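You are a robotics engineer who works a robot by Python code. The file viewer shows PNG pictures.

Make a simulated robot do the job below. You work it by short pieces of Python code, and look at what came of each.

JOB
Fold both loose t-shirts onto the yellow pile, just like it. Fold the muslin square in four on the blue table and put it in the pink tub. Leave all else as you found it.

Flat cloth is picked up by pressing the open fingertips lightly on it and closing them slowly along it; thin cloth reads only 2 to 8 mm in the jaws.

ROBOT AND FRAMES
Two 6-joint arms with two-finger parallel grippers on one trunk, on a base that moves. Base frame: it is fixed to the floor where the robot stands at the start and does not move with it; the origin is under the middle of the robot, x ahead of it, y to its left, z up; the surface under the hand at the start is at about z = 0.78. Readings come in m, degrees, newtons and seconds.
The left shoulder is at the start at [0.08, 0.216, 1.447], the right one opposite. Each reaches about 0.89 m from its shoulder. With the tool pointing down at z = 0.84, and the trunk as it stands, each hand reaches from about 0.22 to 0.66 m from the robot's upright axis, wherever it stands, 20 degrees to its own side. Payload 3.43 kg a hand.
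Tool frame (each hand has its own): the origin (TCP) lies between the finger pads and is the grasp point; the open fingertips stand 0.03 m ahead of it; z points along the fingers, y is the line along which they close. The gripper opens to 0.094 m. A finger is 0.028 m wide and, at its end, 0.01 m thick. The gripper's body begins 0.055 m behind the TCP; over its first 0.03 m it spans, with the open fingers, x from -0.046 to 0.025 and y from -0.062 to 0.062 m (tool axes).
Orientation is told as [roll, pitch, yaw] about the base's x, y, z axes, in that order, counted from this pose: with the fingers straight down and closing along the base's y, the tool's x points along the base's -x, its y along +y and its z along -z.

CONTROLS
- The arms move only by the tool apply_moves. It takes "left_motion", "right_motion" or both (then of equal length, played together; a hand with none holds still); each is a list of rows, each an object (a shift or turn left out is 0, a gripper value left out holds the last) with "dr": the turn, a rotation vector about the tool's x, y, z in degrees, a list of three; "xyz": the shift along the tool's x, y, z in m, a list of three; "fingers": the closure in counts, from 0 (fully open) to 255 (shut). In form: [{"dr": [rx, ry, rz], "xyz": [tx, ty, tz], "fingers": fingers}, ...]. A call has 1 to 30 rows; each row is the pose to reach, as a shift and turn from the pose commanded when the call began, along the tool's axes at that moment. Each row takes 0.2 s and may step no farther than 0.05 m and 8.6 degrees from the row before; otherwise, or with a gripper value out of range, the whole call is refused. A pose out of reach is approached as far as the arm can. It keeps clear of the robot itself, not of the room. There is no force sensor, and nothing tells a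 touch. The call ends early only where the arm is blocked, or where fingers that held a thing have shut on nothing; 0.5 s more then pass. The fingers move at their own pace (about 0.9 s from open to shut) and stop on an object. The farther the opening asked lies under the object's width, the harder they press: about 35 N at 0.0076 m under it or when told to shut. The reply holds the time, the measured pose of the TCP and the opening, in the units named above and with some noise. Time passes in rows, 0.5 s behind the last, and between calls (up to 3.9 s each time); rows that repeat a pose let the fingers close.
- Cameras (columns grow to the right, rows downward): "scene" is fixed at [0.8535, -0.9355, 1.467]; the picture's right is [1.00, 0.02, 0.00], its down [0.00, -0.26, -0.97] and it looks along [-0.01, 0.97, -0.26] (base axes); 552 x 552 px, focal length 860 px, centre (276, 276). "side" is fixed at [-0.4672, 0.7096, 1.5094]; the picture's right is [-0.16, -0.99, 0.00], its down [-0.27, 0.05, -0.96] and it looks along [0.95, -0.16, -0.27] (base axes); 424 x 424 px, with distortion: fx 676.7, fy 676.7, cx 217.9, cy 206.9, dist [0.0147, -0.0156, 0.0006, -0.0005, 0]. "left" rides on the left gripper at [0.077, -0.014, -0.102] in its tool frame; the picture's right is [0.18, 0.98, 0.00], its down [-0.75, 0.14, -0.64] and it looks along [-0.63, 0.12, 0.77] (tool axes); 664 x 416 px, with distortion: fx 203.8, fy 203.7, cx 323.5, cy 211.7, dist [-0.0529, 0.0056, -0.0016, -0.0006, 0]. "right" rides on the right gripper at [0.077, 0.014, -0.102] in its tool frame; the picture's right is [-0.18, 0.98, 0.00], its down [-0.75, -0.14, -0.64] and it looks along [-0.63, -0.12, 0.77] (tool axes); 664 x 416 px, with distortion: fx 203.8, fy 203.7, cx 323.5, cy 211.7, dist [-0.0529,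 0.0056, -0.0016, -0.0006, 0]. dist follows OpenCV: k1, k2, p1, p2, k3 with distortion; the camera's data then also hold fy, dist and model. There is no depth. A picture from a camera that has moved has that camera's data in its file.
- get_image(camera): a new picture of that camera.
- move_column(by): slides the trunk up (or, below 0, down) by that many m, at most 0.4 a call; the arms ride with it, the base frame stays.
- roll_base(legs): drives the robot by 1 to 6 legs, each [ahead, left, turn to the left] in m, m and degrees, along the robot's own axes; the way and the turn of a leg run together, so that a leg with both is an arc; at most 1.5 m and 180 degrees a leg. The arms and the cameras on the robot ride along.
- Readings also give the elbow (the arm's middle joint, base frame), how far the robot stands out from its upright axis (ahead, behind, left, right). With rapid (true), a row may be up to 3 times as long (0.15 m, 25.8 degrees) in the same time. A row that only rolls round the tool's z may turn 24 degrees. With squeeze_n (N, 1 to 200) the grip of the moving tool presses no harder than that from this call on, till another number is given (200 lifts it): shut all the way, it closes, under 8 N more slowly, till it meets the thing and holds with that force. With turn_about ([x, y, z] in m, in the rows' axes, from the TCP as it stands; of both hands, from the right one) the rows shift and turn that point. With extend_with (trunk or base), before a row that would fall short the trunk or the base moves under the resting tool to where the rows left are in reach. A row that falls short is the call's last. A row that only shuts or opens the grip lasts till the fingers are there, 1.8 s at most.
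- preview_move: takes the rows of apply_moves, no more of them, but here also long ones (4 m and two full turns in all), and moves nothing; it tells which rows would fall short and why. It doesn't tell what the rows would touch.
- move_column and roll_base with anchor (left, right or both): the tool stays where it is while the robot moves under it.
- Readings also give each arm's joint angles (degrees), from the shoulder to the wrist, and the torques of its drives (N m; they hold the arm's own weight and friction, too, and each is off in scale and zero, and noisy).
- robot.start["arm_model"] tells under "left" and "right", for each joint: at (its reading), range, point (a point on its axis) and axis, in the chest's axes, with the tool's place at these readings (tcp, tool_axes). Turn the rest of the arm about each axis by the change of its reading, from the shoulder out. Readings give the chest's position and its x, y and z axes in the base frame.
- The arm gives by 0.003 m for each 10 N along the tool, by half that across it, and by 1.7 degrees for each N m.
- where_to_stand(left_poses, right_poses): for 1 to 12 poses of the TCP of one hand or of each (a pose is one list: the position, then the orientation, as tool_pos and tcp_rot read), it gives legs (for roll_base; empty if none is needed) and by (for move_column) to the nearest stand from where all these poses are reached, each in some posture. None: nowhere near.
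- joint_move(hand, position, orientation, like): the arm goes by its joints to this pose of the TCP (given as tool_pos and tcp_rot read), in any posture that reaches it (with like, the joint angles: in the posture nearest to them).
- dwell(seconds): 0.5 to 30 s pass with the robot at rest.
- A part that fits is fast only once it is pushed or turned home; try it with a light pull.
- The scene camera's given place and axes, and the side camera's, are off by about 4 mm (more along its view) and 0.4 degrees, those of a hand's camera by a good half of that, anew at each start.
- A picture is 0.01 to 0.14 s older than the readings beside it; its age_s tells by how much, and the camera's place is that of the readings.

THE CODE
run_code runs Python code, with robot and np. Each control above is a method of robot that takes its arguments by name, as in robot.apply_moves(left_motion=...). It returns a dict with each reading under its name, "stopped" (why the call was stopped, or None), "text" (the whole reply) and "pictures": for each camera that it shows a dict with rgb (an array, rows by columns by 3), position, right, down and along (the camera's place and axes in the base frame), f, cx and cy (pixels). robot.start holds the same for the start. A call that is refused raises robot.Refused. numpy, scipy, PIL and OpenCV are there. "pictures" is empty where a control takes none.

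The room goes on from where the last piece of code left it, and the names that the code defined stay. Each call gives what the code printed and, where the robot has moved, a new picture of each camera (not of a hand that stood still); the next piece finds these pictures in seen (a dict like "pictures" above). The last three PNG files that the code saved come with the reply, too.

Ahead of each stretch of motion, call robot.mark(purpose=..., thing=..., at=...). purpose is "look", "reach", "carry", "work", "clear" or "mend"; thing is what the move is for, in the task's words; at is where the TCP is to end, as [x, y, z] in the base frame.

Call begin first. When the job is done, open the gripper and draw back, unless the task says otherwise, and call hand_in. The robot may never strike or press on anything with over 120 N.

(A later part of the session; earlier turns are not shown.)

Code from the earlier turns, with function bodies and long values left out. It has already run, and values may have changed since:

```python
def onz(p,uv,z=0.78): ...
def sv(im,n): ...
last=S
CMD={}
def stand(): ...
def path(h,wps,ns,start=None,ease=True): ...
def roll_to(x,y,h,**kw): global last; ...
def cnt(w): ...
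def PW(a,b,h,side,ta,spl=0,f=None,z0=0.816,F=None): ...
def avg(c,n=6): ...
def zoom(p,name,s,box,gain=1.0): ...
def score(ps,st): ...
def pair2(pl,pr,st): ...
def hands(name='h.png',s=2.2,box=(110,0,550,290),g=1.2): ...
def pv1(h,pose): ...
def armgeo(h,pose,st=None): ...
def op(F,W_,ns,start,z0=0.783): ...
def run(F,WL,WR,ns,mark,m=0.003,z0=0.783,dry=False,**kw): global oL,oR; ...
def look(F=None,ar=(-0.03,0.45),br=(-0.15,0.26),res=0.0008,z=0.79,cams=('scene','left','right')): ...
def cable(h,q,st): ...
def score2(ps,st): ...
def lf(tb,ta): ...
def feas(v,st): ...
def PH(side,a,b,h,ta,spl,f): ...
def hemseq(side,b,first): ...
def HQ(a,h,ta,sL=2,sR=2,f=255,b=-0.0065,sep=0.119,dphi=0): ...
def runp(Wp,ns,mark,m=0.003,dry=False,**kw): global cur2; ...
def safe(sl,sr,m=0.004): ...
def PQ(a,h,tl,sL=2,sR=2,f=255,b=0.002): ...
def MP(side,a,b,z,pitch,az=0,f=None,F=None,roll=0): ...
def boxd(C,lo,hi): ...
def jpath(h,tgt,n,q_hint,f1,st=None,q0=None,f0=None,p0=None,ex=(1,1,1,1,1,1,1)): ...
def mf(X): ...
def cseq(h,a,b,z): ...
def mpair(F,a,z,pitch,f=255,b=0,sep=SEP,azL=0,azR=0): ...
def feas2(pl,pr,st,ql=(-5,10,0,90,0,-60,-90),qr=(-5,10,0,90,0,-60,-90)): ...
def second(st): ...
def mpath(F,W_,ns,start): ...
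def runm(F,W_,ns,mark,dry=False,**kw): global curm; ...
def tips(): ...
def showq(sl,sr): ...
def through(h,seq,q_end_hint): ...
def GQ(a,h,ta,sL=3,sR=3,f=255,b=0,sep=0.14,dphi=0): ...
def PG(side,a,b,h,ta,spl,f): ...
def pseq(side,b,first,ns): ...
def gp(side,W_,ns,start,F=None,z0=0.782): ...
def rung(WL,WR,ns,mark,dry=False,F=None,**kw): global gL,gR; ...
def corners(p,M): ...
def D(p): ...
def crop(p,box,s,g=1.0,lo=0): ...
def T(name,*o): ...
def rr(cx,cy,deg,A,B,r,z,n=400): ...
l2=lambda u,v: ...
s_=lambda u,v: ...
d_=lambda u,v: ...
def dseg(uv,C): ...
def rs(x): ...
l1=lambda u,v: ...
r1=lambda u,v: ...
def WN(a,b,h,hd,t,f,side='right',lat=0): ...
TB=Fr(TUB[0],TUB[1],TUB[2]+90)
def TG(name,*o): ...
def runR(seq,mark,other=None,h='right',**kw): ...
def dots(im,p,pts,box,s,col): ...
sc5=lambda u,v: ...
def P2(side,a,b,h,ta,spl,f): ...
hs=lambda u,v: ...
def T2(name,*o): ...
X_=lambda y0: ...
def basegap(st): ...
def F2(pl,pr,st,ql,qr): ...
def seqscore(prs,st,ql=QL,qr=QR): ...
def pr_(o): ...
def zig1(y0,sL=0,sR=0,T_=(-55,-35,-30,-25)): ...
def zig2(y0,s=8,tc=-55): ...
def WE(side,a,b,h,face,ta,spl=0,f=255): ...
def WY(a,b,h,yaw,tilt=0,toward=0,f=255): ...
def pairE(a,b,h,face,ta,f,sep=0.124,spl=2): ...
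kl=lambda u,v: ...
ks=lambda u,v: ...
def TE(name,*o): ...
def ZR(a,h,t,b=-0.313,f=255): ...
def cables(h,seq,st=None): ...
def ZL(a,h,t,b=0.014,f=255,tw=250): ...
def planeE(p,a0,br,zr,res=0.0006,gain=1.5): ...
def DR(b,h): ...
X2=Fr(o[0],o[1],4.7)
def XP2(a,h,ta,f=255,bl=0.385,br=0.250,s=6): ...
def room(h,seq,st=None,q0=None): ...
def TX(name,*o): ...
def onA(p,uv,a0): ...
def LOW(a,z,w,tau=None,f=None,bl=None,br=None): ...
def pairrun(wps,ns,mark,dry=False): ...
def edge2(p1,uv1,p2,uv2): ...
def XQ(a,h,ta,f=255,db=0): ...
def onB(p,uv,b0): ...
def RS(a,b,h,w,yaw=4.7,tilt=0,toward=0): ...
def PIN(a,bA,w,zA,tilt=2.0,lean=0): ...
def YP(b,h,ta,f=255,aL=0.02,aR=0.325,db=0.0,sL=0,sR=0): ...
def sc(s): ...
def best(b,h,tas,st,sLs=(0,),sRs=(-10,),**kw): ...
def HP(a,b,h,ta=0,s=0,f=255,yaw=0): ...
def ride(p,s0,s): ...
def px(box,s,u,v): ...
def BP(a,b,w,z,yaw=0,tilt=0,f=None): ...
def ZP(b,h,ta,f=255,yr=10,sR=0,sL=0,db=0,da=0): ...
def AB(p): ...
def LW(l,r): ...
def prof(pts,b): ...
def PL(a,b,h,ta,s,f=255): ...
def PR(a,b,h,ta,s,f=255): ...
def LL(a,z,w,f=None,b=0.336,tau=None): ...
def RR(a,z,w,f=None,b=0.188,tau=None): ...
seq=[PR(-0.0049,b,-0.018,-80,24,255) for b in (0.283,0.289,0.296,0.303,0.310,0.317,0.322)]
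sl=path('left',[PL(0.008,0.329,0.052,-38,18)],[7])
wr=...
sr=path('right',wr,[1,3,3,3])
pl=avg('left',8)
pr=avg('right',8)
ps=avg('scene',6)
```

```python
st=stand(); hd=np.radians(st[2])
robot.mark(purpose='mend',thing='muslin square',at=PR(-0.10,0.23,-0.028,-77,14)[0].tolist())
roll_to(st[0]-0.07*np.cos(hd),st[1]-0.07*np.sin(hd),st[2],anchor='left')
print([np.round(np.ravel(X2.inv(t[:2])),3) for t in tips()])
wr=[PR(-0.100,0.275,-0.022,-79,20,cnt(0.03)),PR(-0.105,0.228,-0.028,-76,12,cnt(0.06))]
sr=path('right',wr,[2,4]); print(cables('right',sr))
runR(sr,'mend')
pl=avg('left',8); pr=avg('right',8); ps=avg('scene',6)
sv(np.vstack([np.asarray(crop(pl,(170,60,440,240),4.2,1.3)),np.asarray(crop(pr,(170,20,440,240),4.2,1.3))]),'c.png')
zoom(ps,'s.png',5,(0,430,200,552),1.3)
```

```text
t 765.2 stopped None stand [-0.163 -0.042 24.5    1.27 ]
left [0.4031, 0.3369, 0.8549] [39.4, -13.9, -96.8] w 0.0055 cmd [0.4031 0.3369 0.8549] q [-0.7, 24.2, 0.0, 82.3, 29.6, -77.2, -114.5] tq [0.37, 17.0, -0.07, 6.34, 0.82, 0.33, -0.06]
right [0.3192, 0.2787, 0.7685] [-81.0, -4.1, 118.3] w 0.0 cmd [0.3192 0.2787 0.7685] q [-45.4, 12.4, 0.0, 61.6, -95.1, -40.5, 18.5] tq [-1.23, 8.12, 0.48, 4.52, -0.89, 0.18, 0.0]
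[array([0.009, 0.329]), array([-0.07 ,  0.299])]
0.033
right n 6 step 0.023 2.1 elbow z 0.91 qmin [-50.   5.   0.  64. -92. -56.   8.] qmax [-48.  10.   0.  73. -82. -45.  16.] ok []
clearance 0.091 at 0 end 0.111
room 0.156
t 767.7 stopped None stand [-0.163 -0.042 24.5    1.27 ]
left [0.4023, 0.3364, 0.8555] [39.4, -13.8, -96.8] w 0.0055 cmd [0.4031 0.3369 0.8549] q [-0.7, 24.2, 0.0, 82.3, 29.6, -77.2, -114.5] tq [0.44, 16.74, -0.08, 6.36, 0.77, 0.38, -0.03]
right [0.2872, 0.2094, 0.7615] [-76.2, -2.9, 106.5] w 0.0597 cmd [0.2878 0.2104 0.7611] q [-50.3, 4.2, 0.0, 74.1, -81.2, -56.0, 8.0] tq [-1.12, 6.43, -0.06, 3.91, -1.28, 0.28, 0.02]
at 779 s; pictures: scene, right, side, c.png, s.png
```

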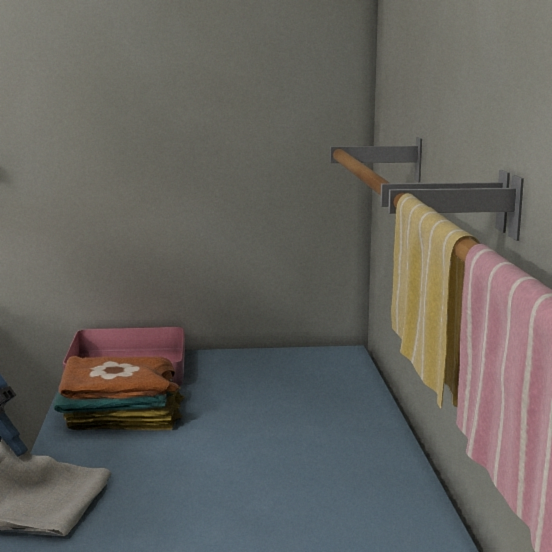

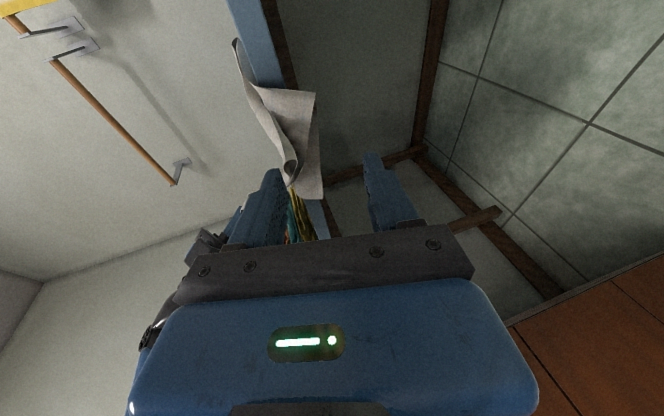

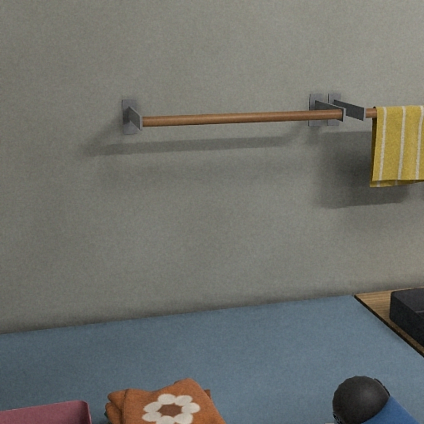

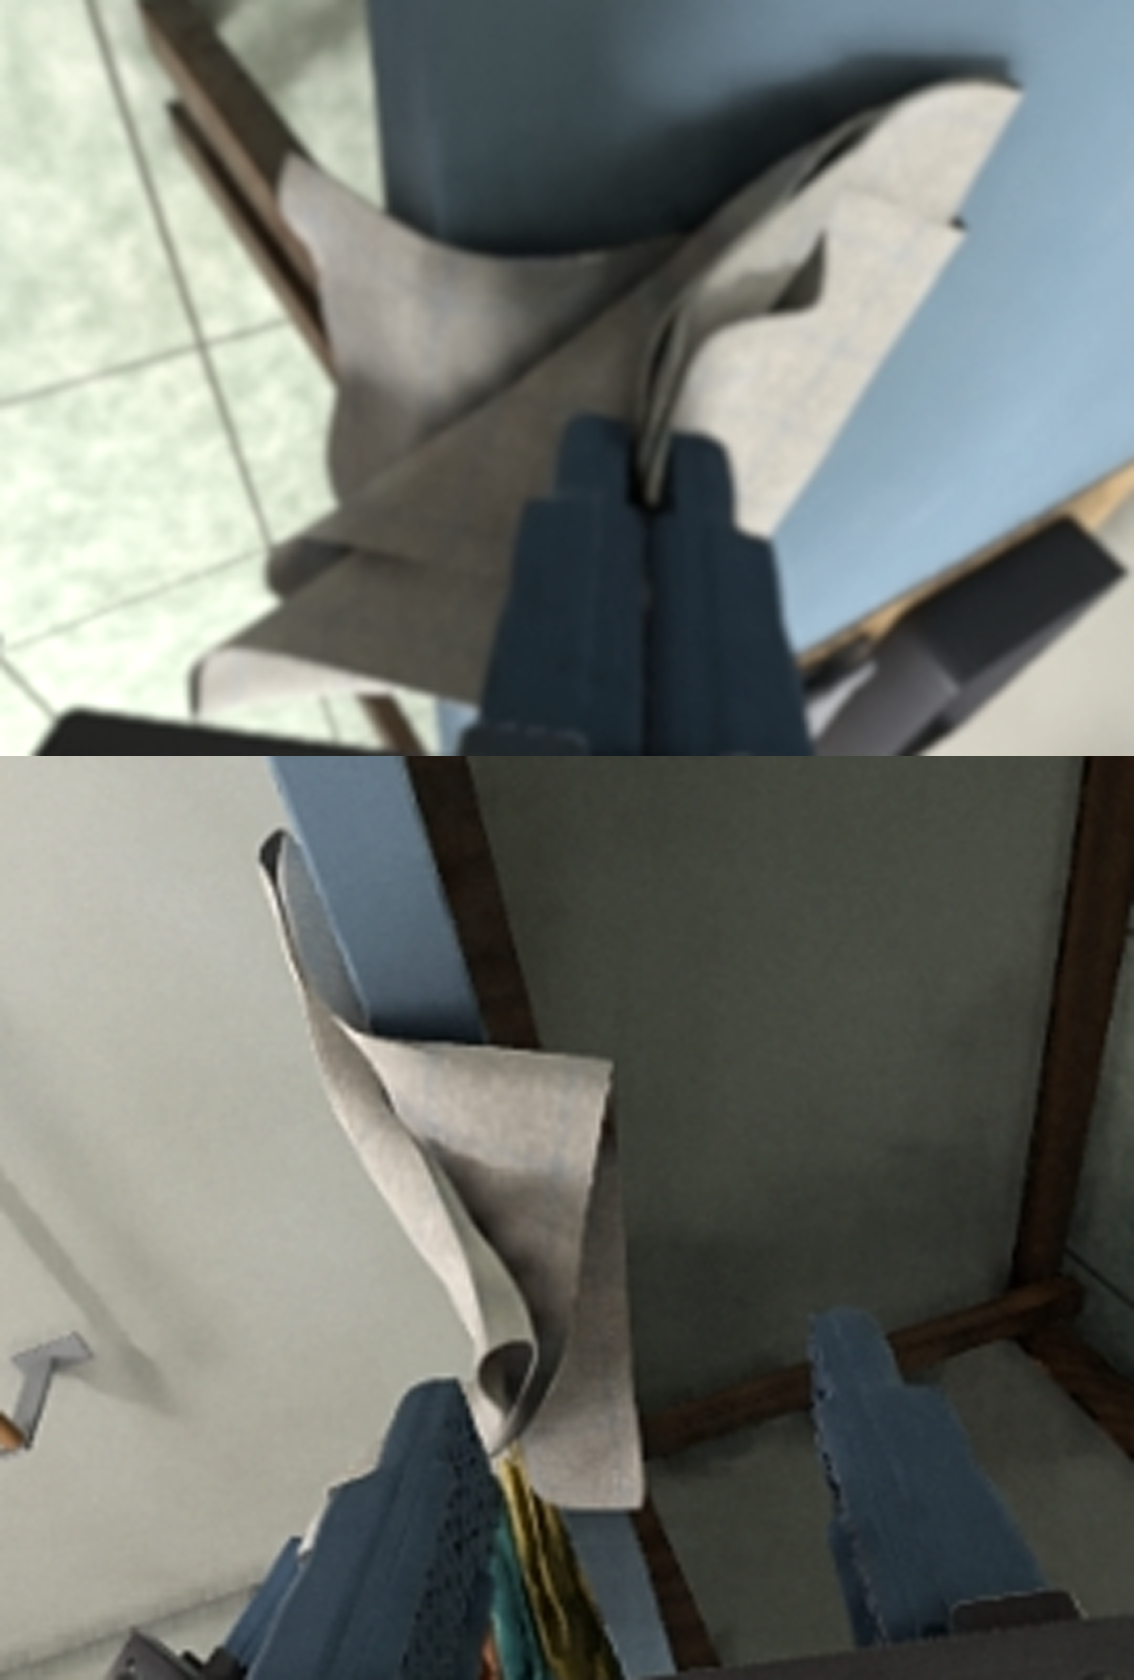

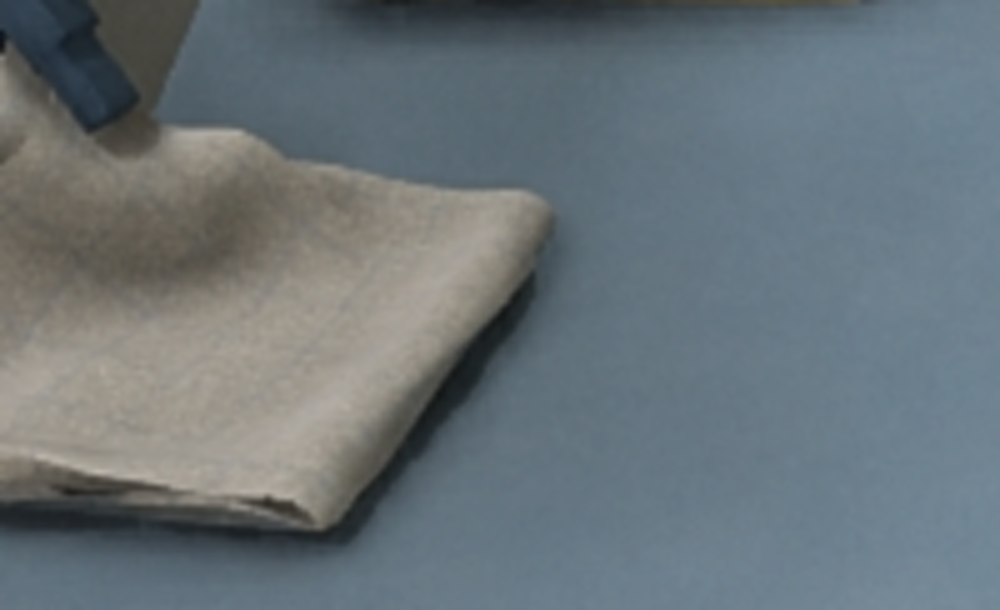

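```python
TX('loop12',(pl,(234,198)),(pr,(315,92.5)))
TX('L1 corner',(pl,(239,95.5)),(pr,(322.8,198)))
TX('loop34 low',(pl,(221,215)),(pr,(297,161)))
TX('loop34 up',(pl,(216,228)),(pr,(284,166)))
print('fold12 at table edge',np.round(np.ravel(onA(pr,(256,86),-0.003)),3), 'far',np.round(np.ravel(X2.inv(onz(pr,(236,38),0.79)[:2])),3) )
sv(crop(avg('right',14),(215,25,345,210),6.4,1.4),'d.png')
sv(crop(avg('left',14),(200,80,380,240),6,1.2),'c.png')
```

```text
loop12 [[-0.039   0.1988]] 0.73 [0.0067, 0.0067]
L1 corner [[-0.0157  0.3502]] 0.7498 [0.003, 0.003]
loop34 low [[-0.0649  0.2367]] 0.7674 [0.0018, 0.0018]
loop34 up [[-0.075   0.2309]] 0.778 [0.0031, 0.0031]
fold12 at table edge [-0.003  0.187  0.782] far [0.107 0.162]
at 797 s; pictures: d.png, c.png
```

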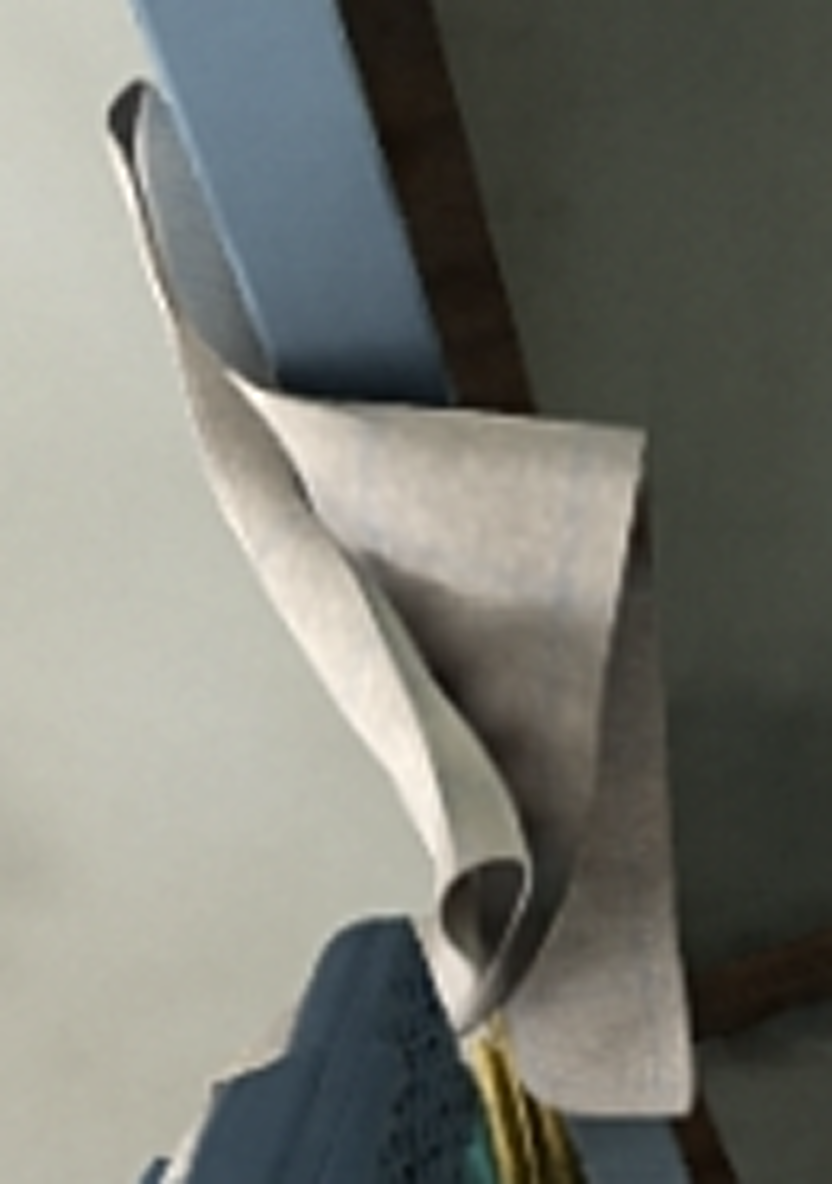

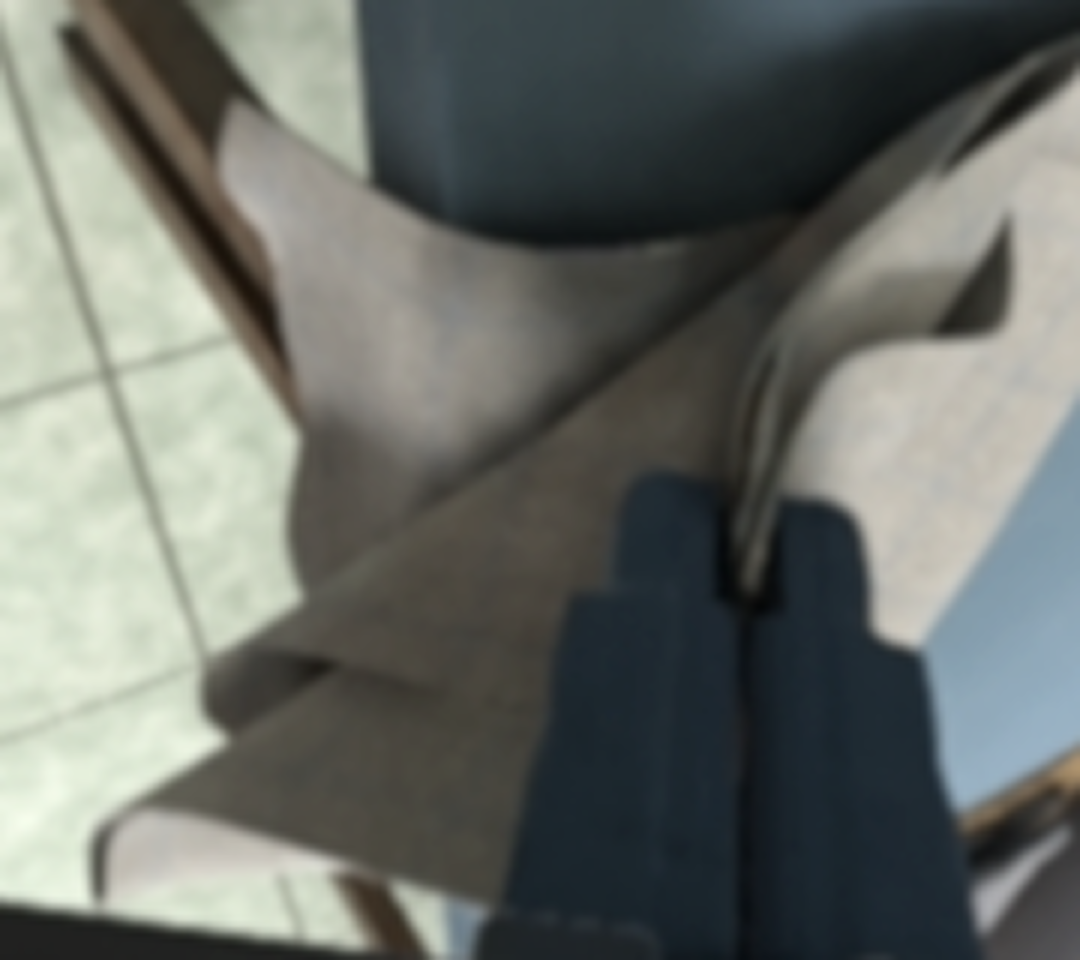

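```python
pl=avg('left',6); pr=avg('right',6)
def rayd(P,uv):
    p=np.array(P['position']); q=np.array(onz(P,uv,p[2]-1.0)); d=q-p
    if d@np.array(P['along'])<0: d=-d
    return p,d/np.linalg.norm(d)
def curve(ptsA,PA,ptsB,PB,n=60):
    B=np.array(ptsB,float); t=np.linspace(0,len(B)-1,n); Bs=np.c_[np.interp(t,range(len(B)),B[:,0]),np.interp(t,range(len(B)),B[:,1])]
    out=[]
    for u in ptsA:
        p,d=rayd(PA,u); best_=None
        for v in Bs:
            q,e=rayd(PB,tuple(v)); s,_,_,_=np.linalg.lstsq(np.c_[d,-e],q-p,rcond=None); X=(p+s[0]*d+q+s[1]*e)/2; g=np.linalg.norm(p+s[0]*d-q-s[1]*e)
            if best_ is None or g<best_[0]: best_=(g,X)
        out.append(AB(best_[1])+[round(best_[0],4)])
    return out
cl=lambda u,v:px((200,80),6,u,v); cr_=lambda u,v:px((215,25),6.4,u,v)
print('L2',curve([cl(280,650),cl(340,665),cl(440,692)],pl,[cr_(640,440),cr_(615,600),cr_(595,780),cr_(565,900),cr_(520,990),cr_(490,1020)],pr))
print('L3',curve([cl(150,810),cl(330,855),cl(490,900)],pl,[cr_(520,862),cr_(527,900),cr_(505,970),cr_(470,1030)],pr))
print('L1',curve([cl(232,100),cl(270,250),cl(300,420),cl(290,540)],pl,[cr_(648,440),cr_(662,700),cr_(680,950),cr_(692,1105)],pr))
```

```text
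Traceback (most recent call last):
  File "code301", line 17, in <module>
    print('L2',curve([cl(280,650),cl(340,665),cl(440,692)],pl,[cr_(640,440),cr_(615,600),cr_(595,780),cr_(565,900),cr_(520,990),cr_(490,1020)],pr))
               ~~~~~^^^^^^^^^^^^^^^^^^^^^^^^^^^^^^^^^^^^^^^^^^^^^^^^^^^^^^^^^^^^^^^^^^^^^^^^^^^^^^^^^^^^^^^^^^^^^^^^^^^^^^^^^^^^^^^^^^^^^^^^^^^^^^
  File "code301", line 12, in curve
    q,e=rayd(PB,tuple(v)); s,_,_,_=np.linalg.lstsq(np.c_[d,-e],q-p,rcond=None); X=(p+s[0]*d+q+s[1]*e)/2; g=np.linalg.norm(p+s[0]*d-q-s[1]*e)
                                   ~~~~~~~~~~~~~~~^^^^^^^^^^^^^^^^^^^^^^^^^^^^
numpy.linalg.LinAlgError: Incompatible dimensions
at 807 s; pictures: none, as the robot has not moved
```

```python
def rayd(P,uv):
    p=np.array(P['position'],float)
    A_=np.ravel(onA(P,uv,0.3)); q=np.r_[X2.o+A_[0]*X2.a+A_[1]*X2.b,A_[2]]; d=q-p
    if d@np.array(P['along'])<0: d=-d
    return p,d/np.linalg.norm(d)
print('L2',curve([cl(280,650),cl(340,665),cl(440,692)],pl,[cr_(640,440),cr_(615,600),cr_(595,780),cr_(565,900),cr_(520,990),cr_(490,1020)],pr))
print('L3',curve([cl(150,810),cl(330,855),cl(490,900)],pl,[cr_(520,862),cr_(527,900),cr_(505,970),cr_(470,1030)],pr))
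print('L1',curve([cl(232,100),cl(270,250),cl(300,420),cl(290,540)],pl,[cr_(648,440),cr_(662,700),cr_(680,950),cr_(692,1105)],pr))
```

```text
L2 [[-0.0343, 0.2776, 0.7749, np.float64(0.0001)], [-0.0125, 0.2142, 0.7353, np.float64(0.0)], [-0.0209, 0.2903, 0.7928, np.float64(0.0174)]]
L3 [[-0.0624, 0.2516, 0.7765, np.float64(0.0)], [-0.0448, 0.2692, 0.7967, np.float64(0.0221)], [-0.0295, 0.2784, 0.8086, np.float64(0.0434)]]
L1 [[-0.0159, 0.3491, 0.7493, np.float64(0.0071)], [-0.0172, 0.3306, 0.7499, np.float64(0.0003)], [-0.0148, 0.2933, 0.7439, np.float64(0.0004)], [-0.0196, 0.2637, 0.7409, np.float64(0.0)]]
at 807 s; pictures: none, as the robot has not moved
```

```python
def RL(a,z,w,b,tau=78,s=10,f=None):
    t=np.radians(tau); return PR(a+w/2*np.cos(t),b,z+w/2*np.sin(t)-0.782,-tau,s,cnt(w) if f is None else f)
wr=[RL(-0.10,0.738,0.088,0.258),RL(-0.06,0.745,0.088,0.270),RL(-0.026,0.749,0.088,0.272)]
sr=path('right',wr,[3,3,3]); print(cables('right',sr))
runR(sr,'mend')
pl=avg('left',8); pr=avg('right',8)
sv(np.vstack([np.asarray(crop(pl,(170,60,440,240),4.2,1.3)),np.asarray(crop(pr,(200,20,470,240),4.2,1.4))]),'c.png')
```

```text
0.032
right n 9 step 0.017 0.9 elbow z 0.91 qmin [-51.   7.   0.  61. -84. -59.   7.] qmax [-42.  18.   0.  72. -81. -51.   7.] ok []
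clearance 0.029 at 8 end 0.029
room 0.097
t 814.2 stopped None stand [-0.163 -0.042 24.5    1.27 ]
left [0.4025, 0.3365, 0.8553] [39.4, -13.8, -96.8] w 0.0055 cmd [0.4031 0.3369 0.8549] q [-0.7, 24.2, 0.0, 82.3, 29.6, -77.2, -114.5] tq [0.45, 16.77, -0.11, 6.22, 0.79, 0.38, -0.04]
right [0.3715, 0.2619, 0.7987] [-78.2, -2.4, 104.5] w 0.0876 cmd [0.3715 0.2625 0.7982] q [-42.4, 17.5, 0.0, 62.0, -83.3, -50.7, 6.5] tq [-1.41, 8.53, 0.07, 4.27, -0.9, 0.34, 0.03]
at 822 s; pictures: scene, right, side, c.png
```

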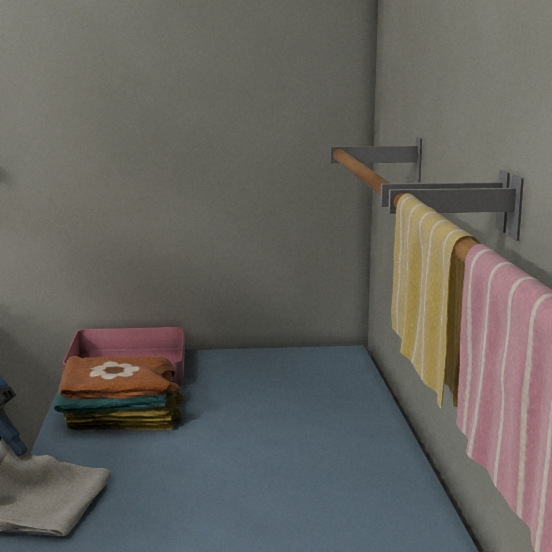

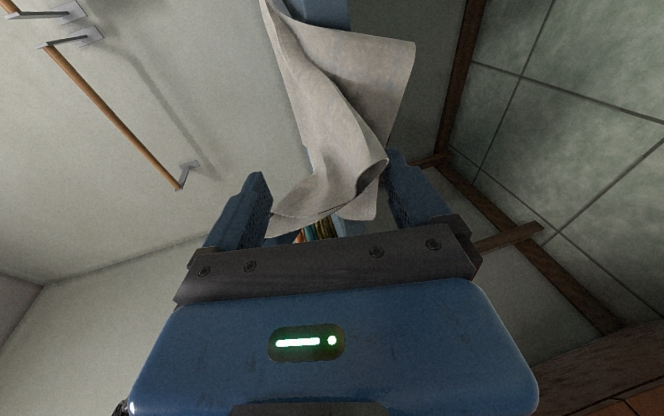

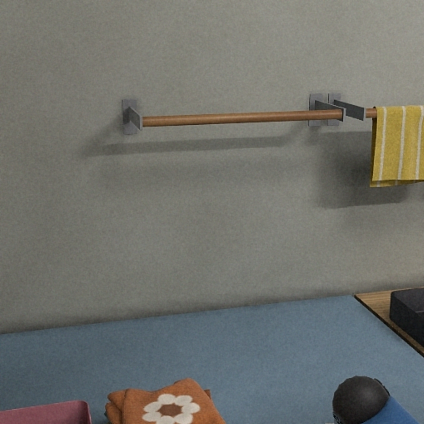

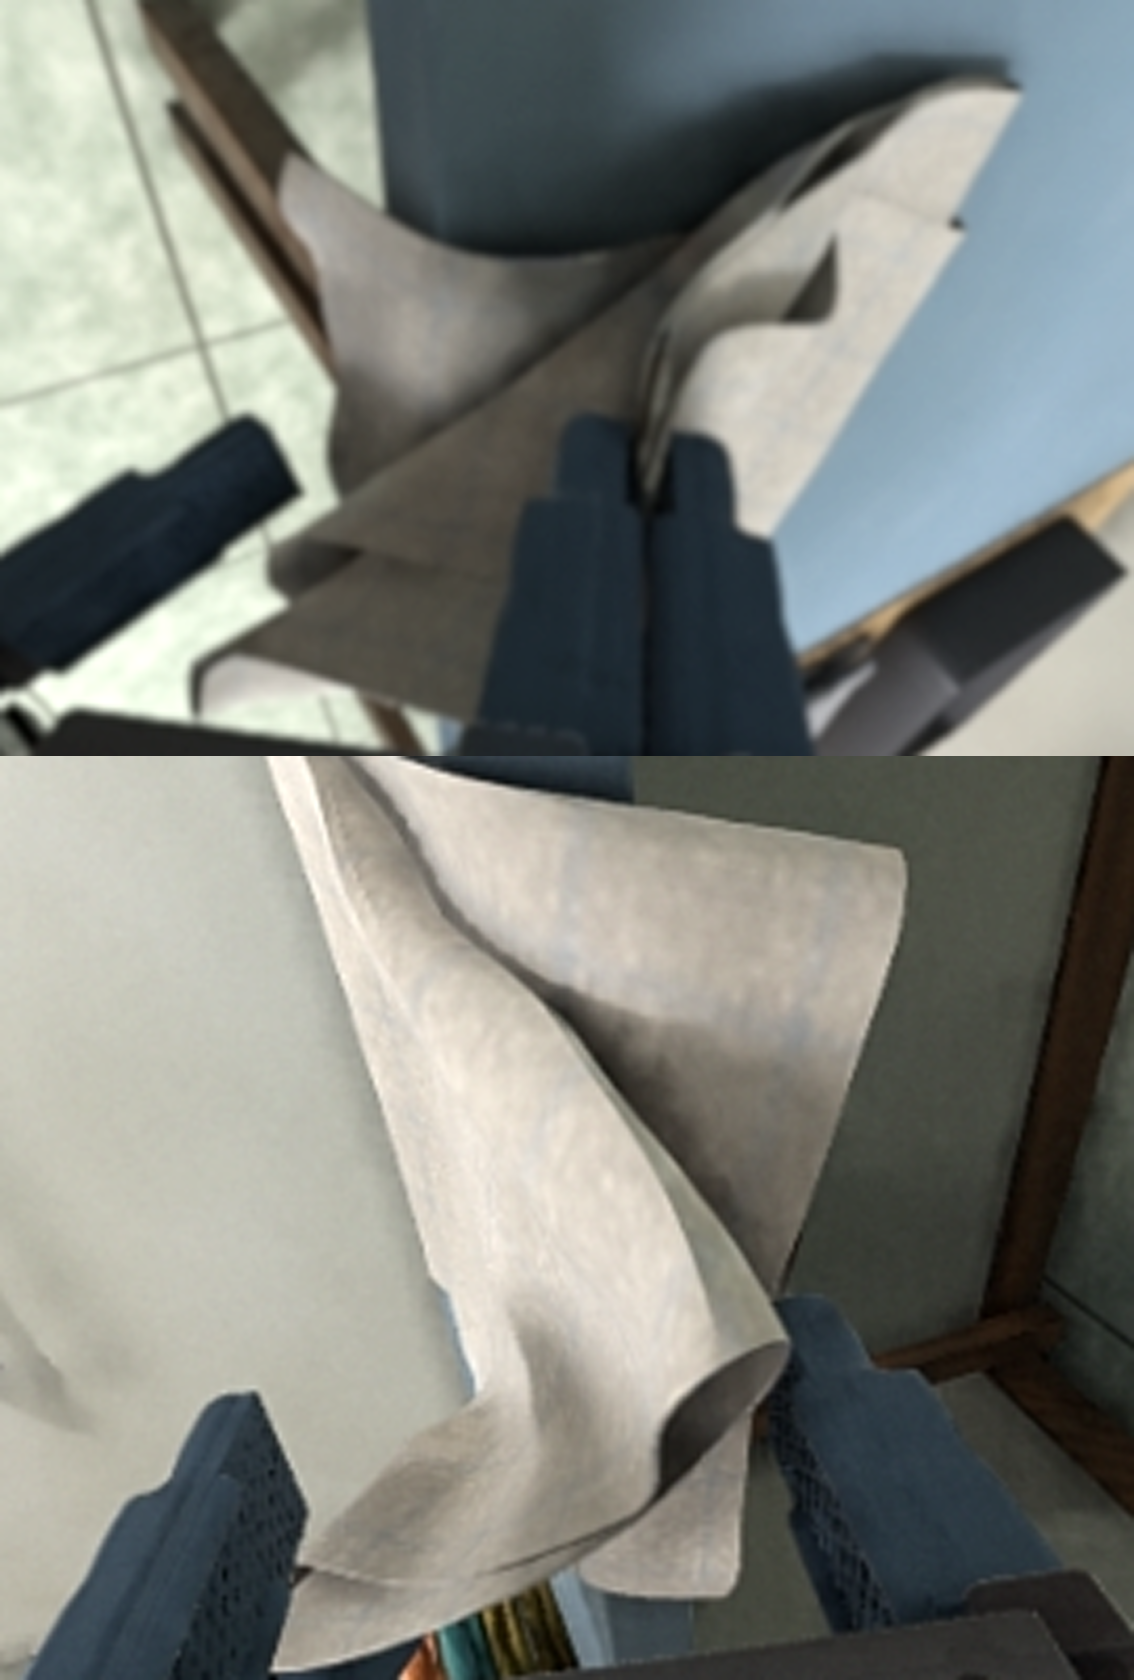

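```python
c2=lambda u,v:px((200,20),4.2,u,v-756); c1=lambda u,v:px((170,60),4.2,u,v)
TX('loop12',(pl,c1(272,580)),(pr,c2(903,855)))
TX('finger tip -b',(pl,c1(299,492)),(pr,c2(778,1300)))
print('L2',curve([c2(885,980),c2(850,1085),c2(815,1190),c2(785,1280)],pr,[c1(268,570),c1(290,545),c1(320,538),c1(360,550),c1(430,565),c1(490,575)],pl))
sv(crop(avg('left',14),(215,160,300,225),13,1.5),'c.png')
```

```text
loop12 [[-0.0369  0.2029]] 0.733 [0.0078, 0.0078]
finger tip -b [[-0.0277  0.2583]] 0.7458 [0.0033, 0.0033]
L2 [[-0.0191, 0.2164, 0.7309, np.float64(0.0001)], [-0.0233, 0.2271, 0.737, np.float64(0.0004)], [-0.0276, 0.2385, 0.7438, np.float64(0.0002)], [-0.0328, 0.2481, 0.7506, np.float64(0.0001)]]
at 834 s; pictures: c.png
```

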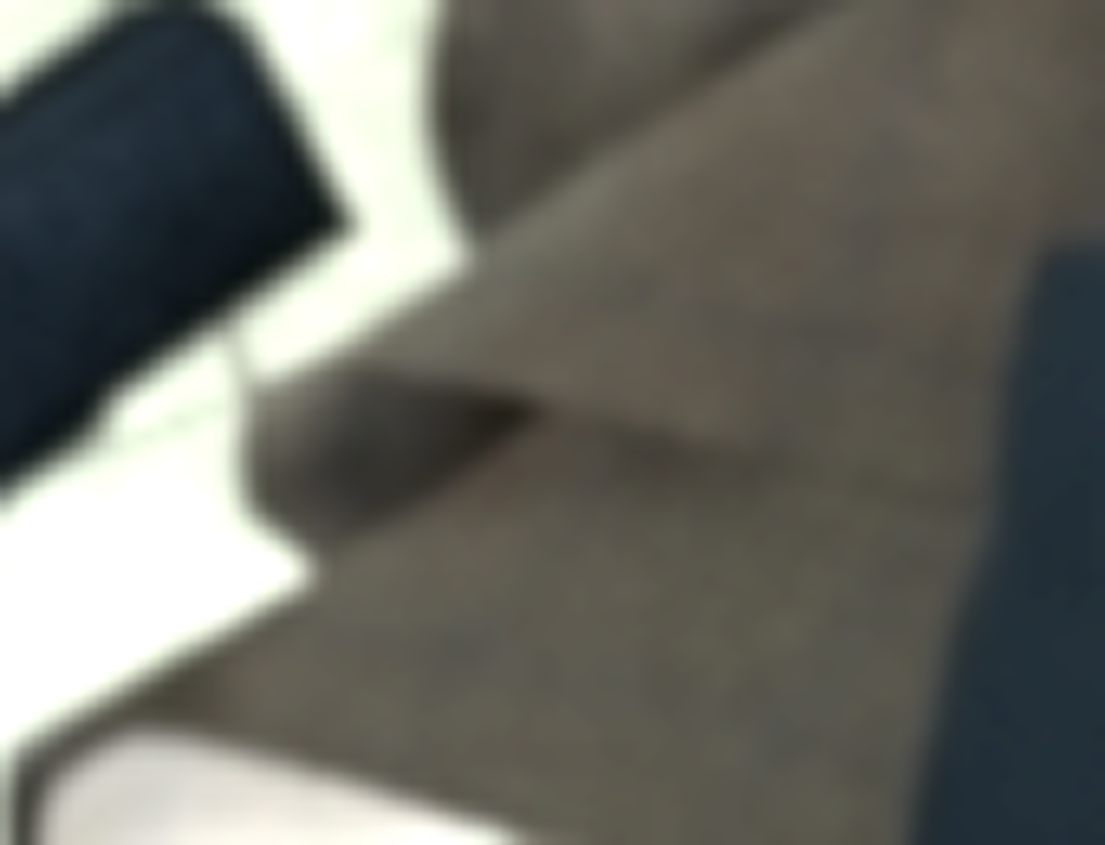

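```python
wr=[RL(-0.011,0.751,0.088,0.272),RL(-0.008,0.760,0.078,0.266),RL(-0.008,0.771,0.062,0.254),RL(-0.009,0.781,0.045,0.244)]
sr=path('right',wr,[2,2,2,2]); print(cables('right',sr))
runR(sr,'mend')
pl=avg('left',8); pr=avg('right',8)
sv(np.vstack([np.asarray(crop(pl,(170,60,440,240),4.2,1.3)),np.asarray(crop(pr,(200,20,470,240),4.2,1.4))]),'c.png')
```

```text
0.056
right n 8 step 0.010 0.0 elbow z 0.93 qmin [-41.  14.   0.  59. -84. -50.   1.] qmax [-39.  20.   0.  69. -81. -48.   7.] ok []
clearance 0.024 at 1 end 0.047
room 0.082
t 840.6 stopped None stand [-0.163 -0.042 24.5    1.27 ]
left [0.4023, 0.3364, 0.8555] [39.4, -13.8, -96.8] w 0.0057 cmd [0.4031 0.3369 0.8549] q [-0.7, 24.2, 0.0, 82.3, 29.6, -77.2, -114.5] tq [0.43, 16.63, -0.11, 6.43, 0.75, 0.41, -0.03]
right [0.386, 0.2346, 0.8098] [-78.0, -2.4, 104.6] w 0.0445 cmd [0.3863 0.2356 0.8092] q [-39.1, 13.3, 0.0, 70.0, -79.9, -47.9, 0.6] tq [-1.21, 8.4, -0.02, 4.58, -1.13, 0.36, -0.05]
at 849 s; pictures: scene, right, side, c.png
```

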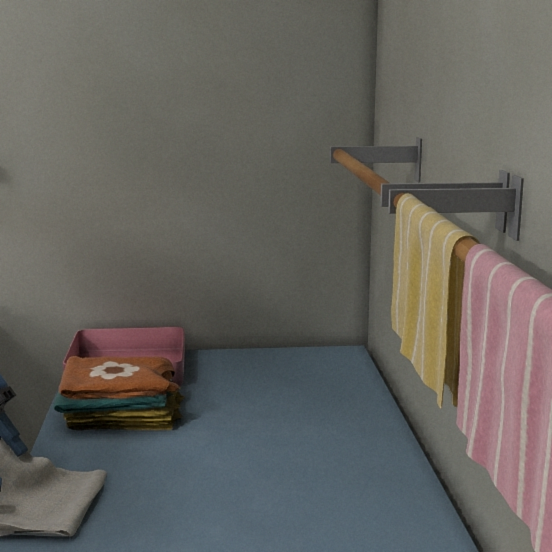

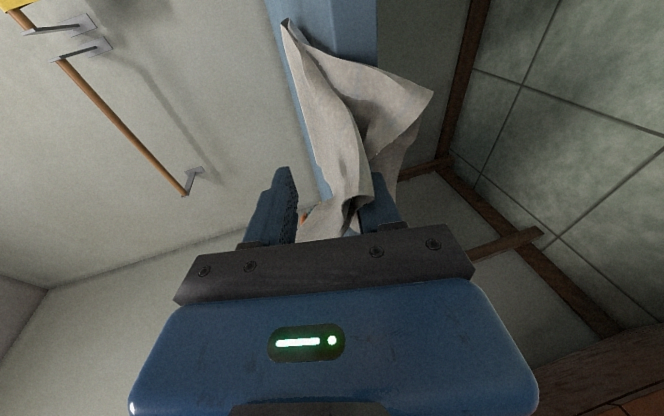

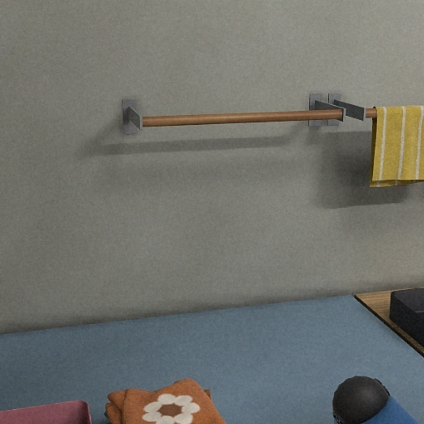

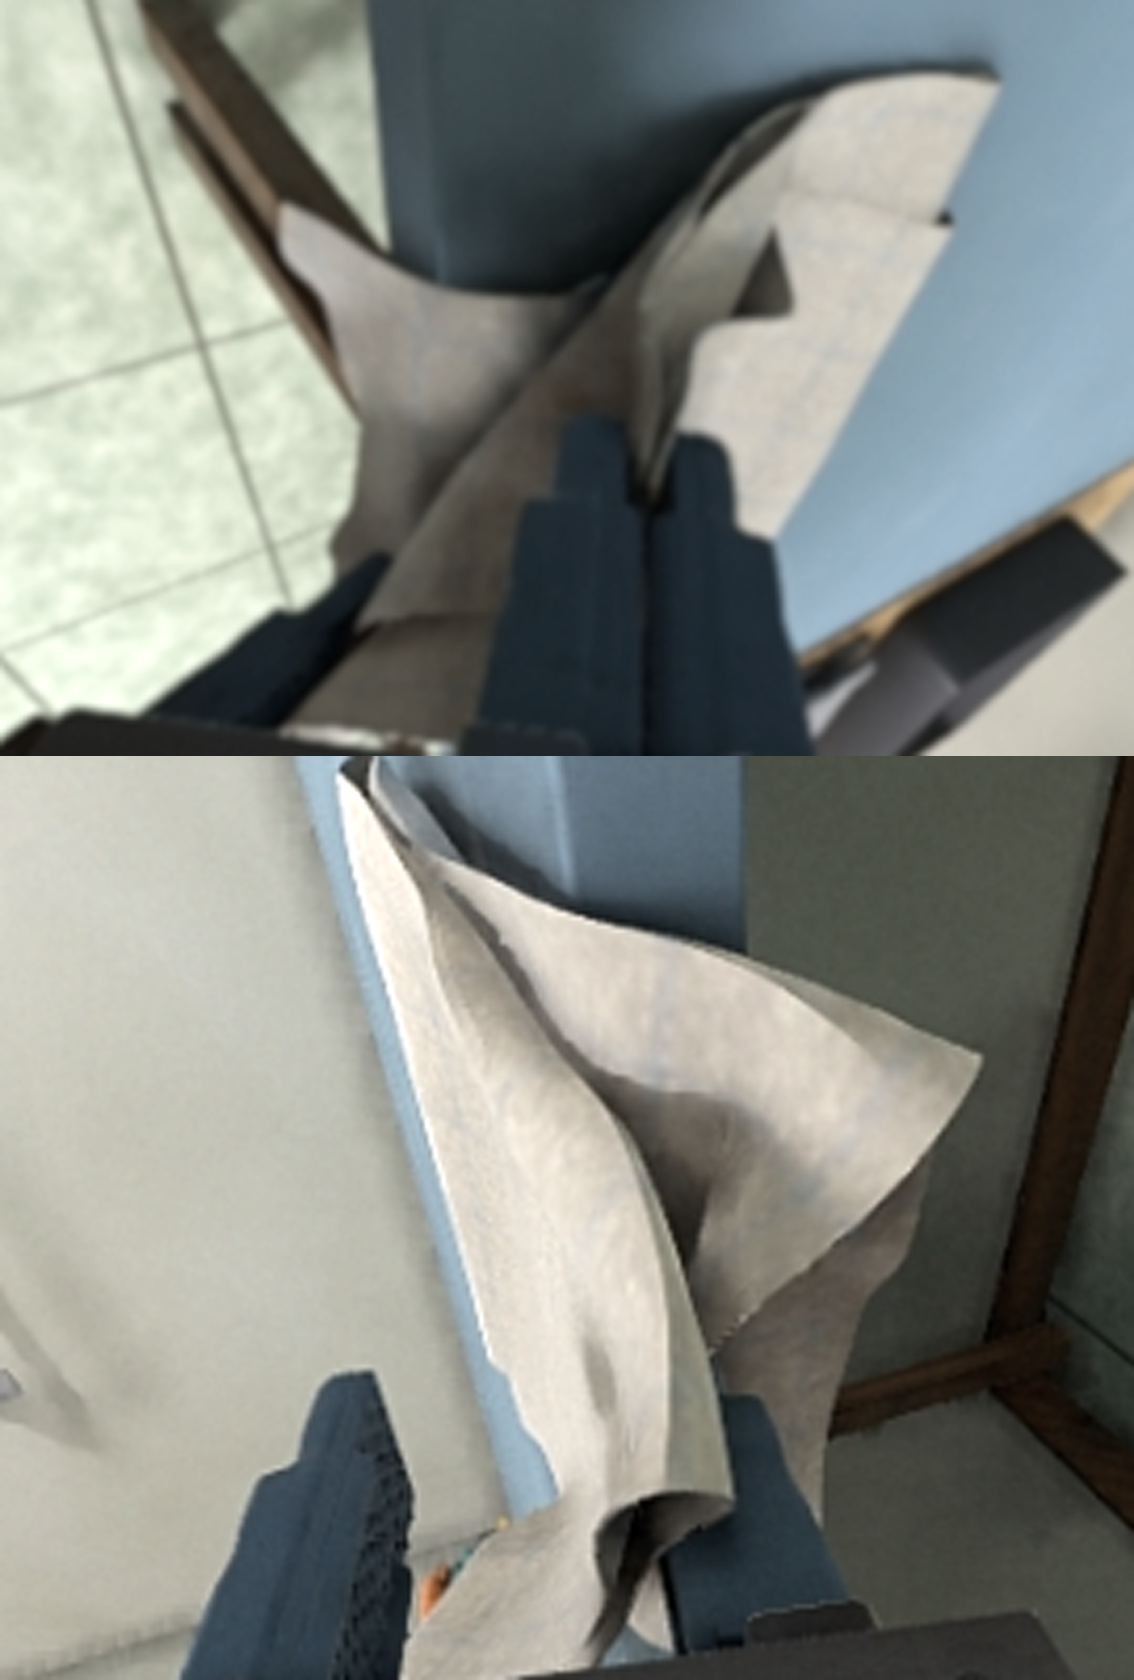

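```python
import inspect
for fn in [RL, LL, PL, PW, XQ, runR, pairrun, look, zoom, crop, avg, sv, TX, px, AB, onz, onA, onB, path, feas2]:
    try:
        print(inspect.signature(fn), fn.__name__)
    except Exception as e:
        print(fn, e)
print(X2, TB)
print(stand(), tips())
ps={c:avg(c,3) for c in ['scene','side','left','right']}
from PIL import Image
def up(im,s): 
    return np.array(Image.fromarray(np.clip(im,0,255).astype(np.uint8)).resize((int(im.shape[1]*s),int(im.shape[0]*s)),Image.LANCZOS))
Image.fromarray(up(ps['scene']['rgb'],2)).save('a_scene.png')
Image.fromarray(up(ps['left']['rgb'],2)).save('a_left.png')
Image.fromarray(up(ps['right']['rgb'],2)).save('a_right.png')
```

```text
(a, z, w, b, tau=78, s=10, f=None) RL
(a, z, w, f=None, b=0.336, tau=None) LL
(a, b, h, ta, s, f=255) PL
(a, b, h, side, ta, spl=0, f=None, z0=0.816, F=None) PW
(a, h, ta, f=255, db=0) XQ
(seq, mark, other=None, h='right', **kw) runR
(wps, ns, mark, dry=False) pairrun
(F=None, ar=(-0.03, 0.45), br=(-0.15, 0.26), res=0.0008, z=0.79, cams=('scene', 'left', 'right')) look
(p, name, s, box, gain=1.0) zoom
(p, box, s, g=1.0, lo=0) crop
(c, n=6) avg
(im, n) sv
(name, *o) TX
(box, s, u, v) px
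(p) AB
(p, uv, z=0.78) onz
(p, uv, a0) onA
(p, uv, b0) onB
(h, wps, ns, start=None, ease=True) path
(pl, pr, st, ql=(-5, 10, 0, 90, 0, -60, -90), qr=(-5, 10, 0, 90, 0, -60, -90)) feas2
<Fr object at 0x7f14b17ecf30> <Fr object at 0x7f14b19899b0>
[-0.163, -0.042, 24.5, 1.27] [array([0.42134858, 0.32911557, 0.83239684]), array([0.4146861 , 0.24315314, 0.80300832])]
at 859 s; pictures: a_scene.png, a_left.png, a_right.png
```

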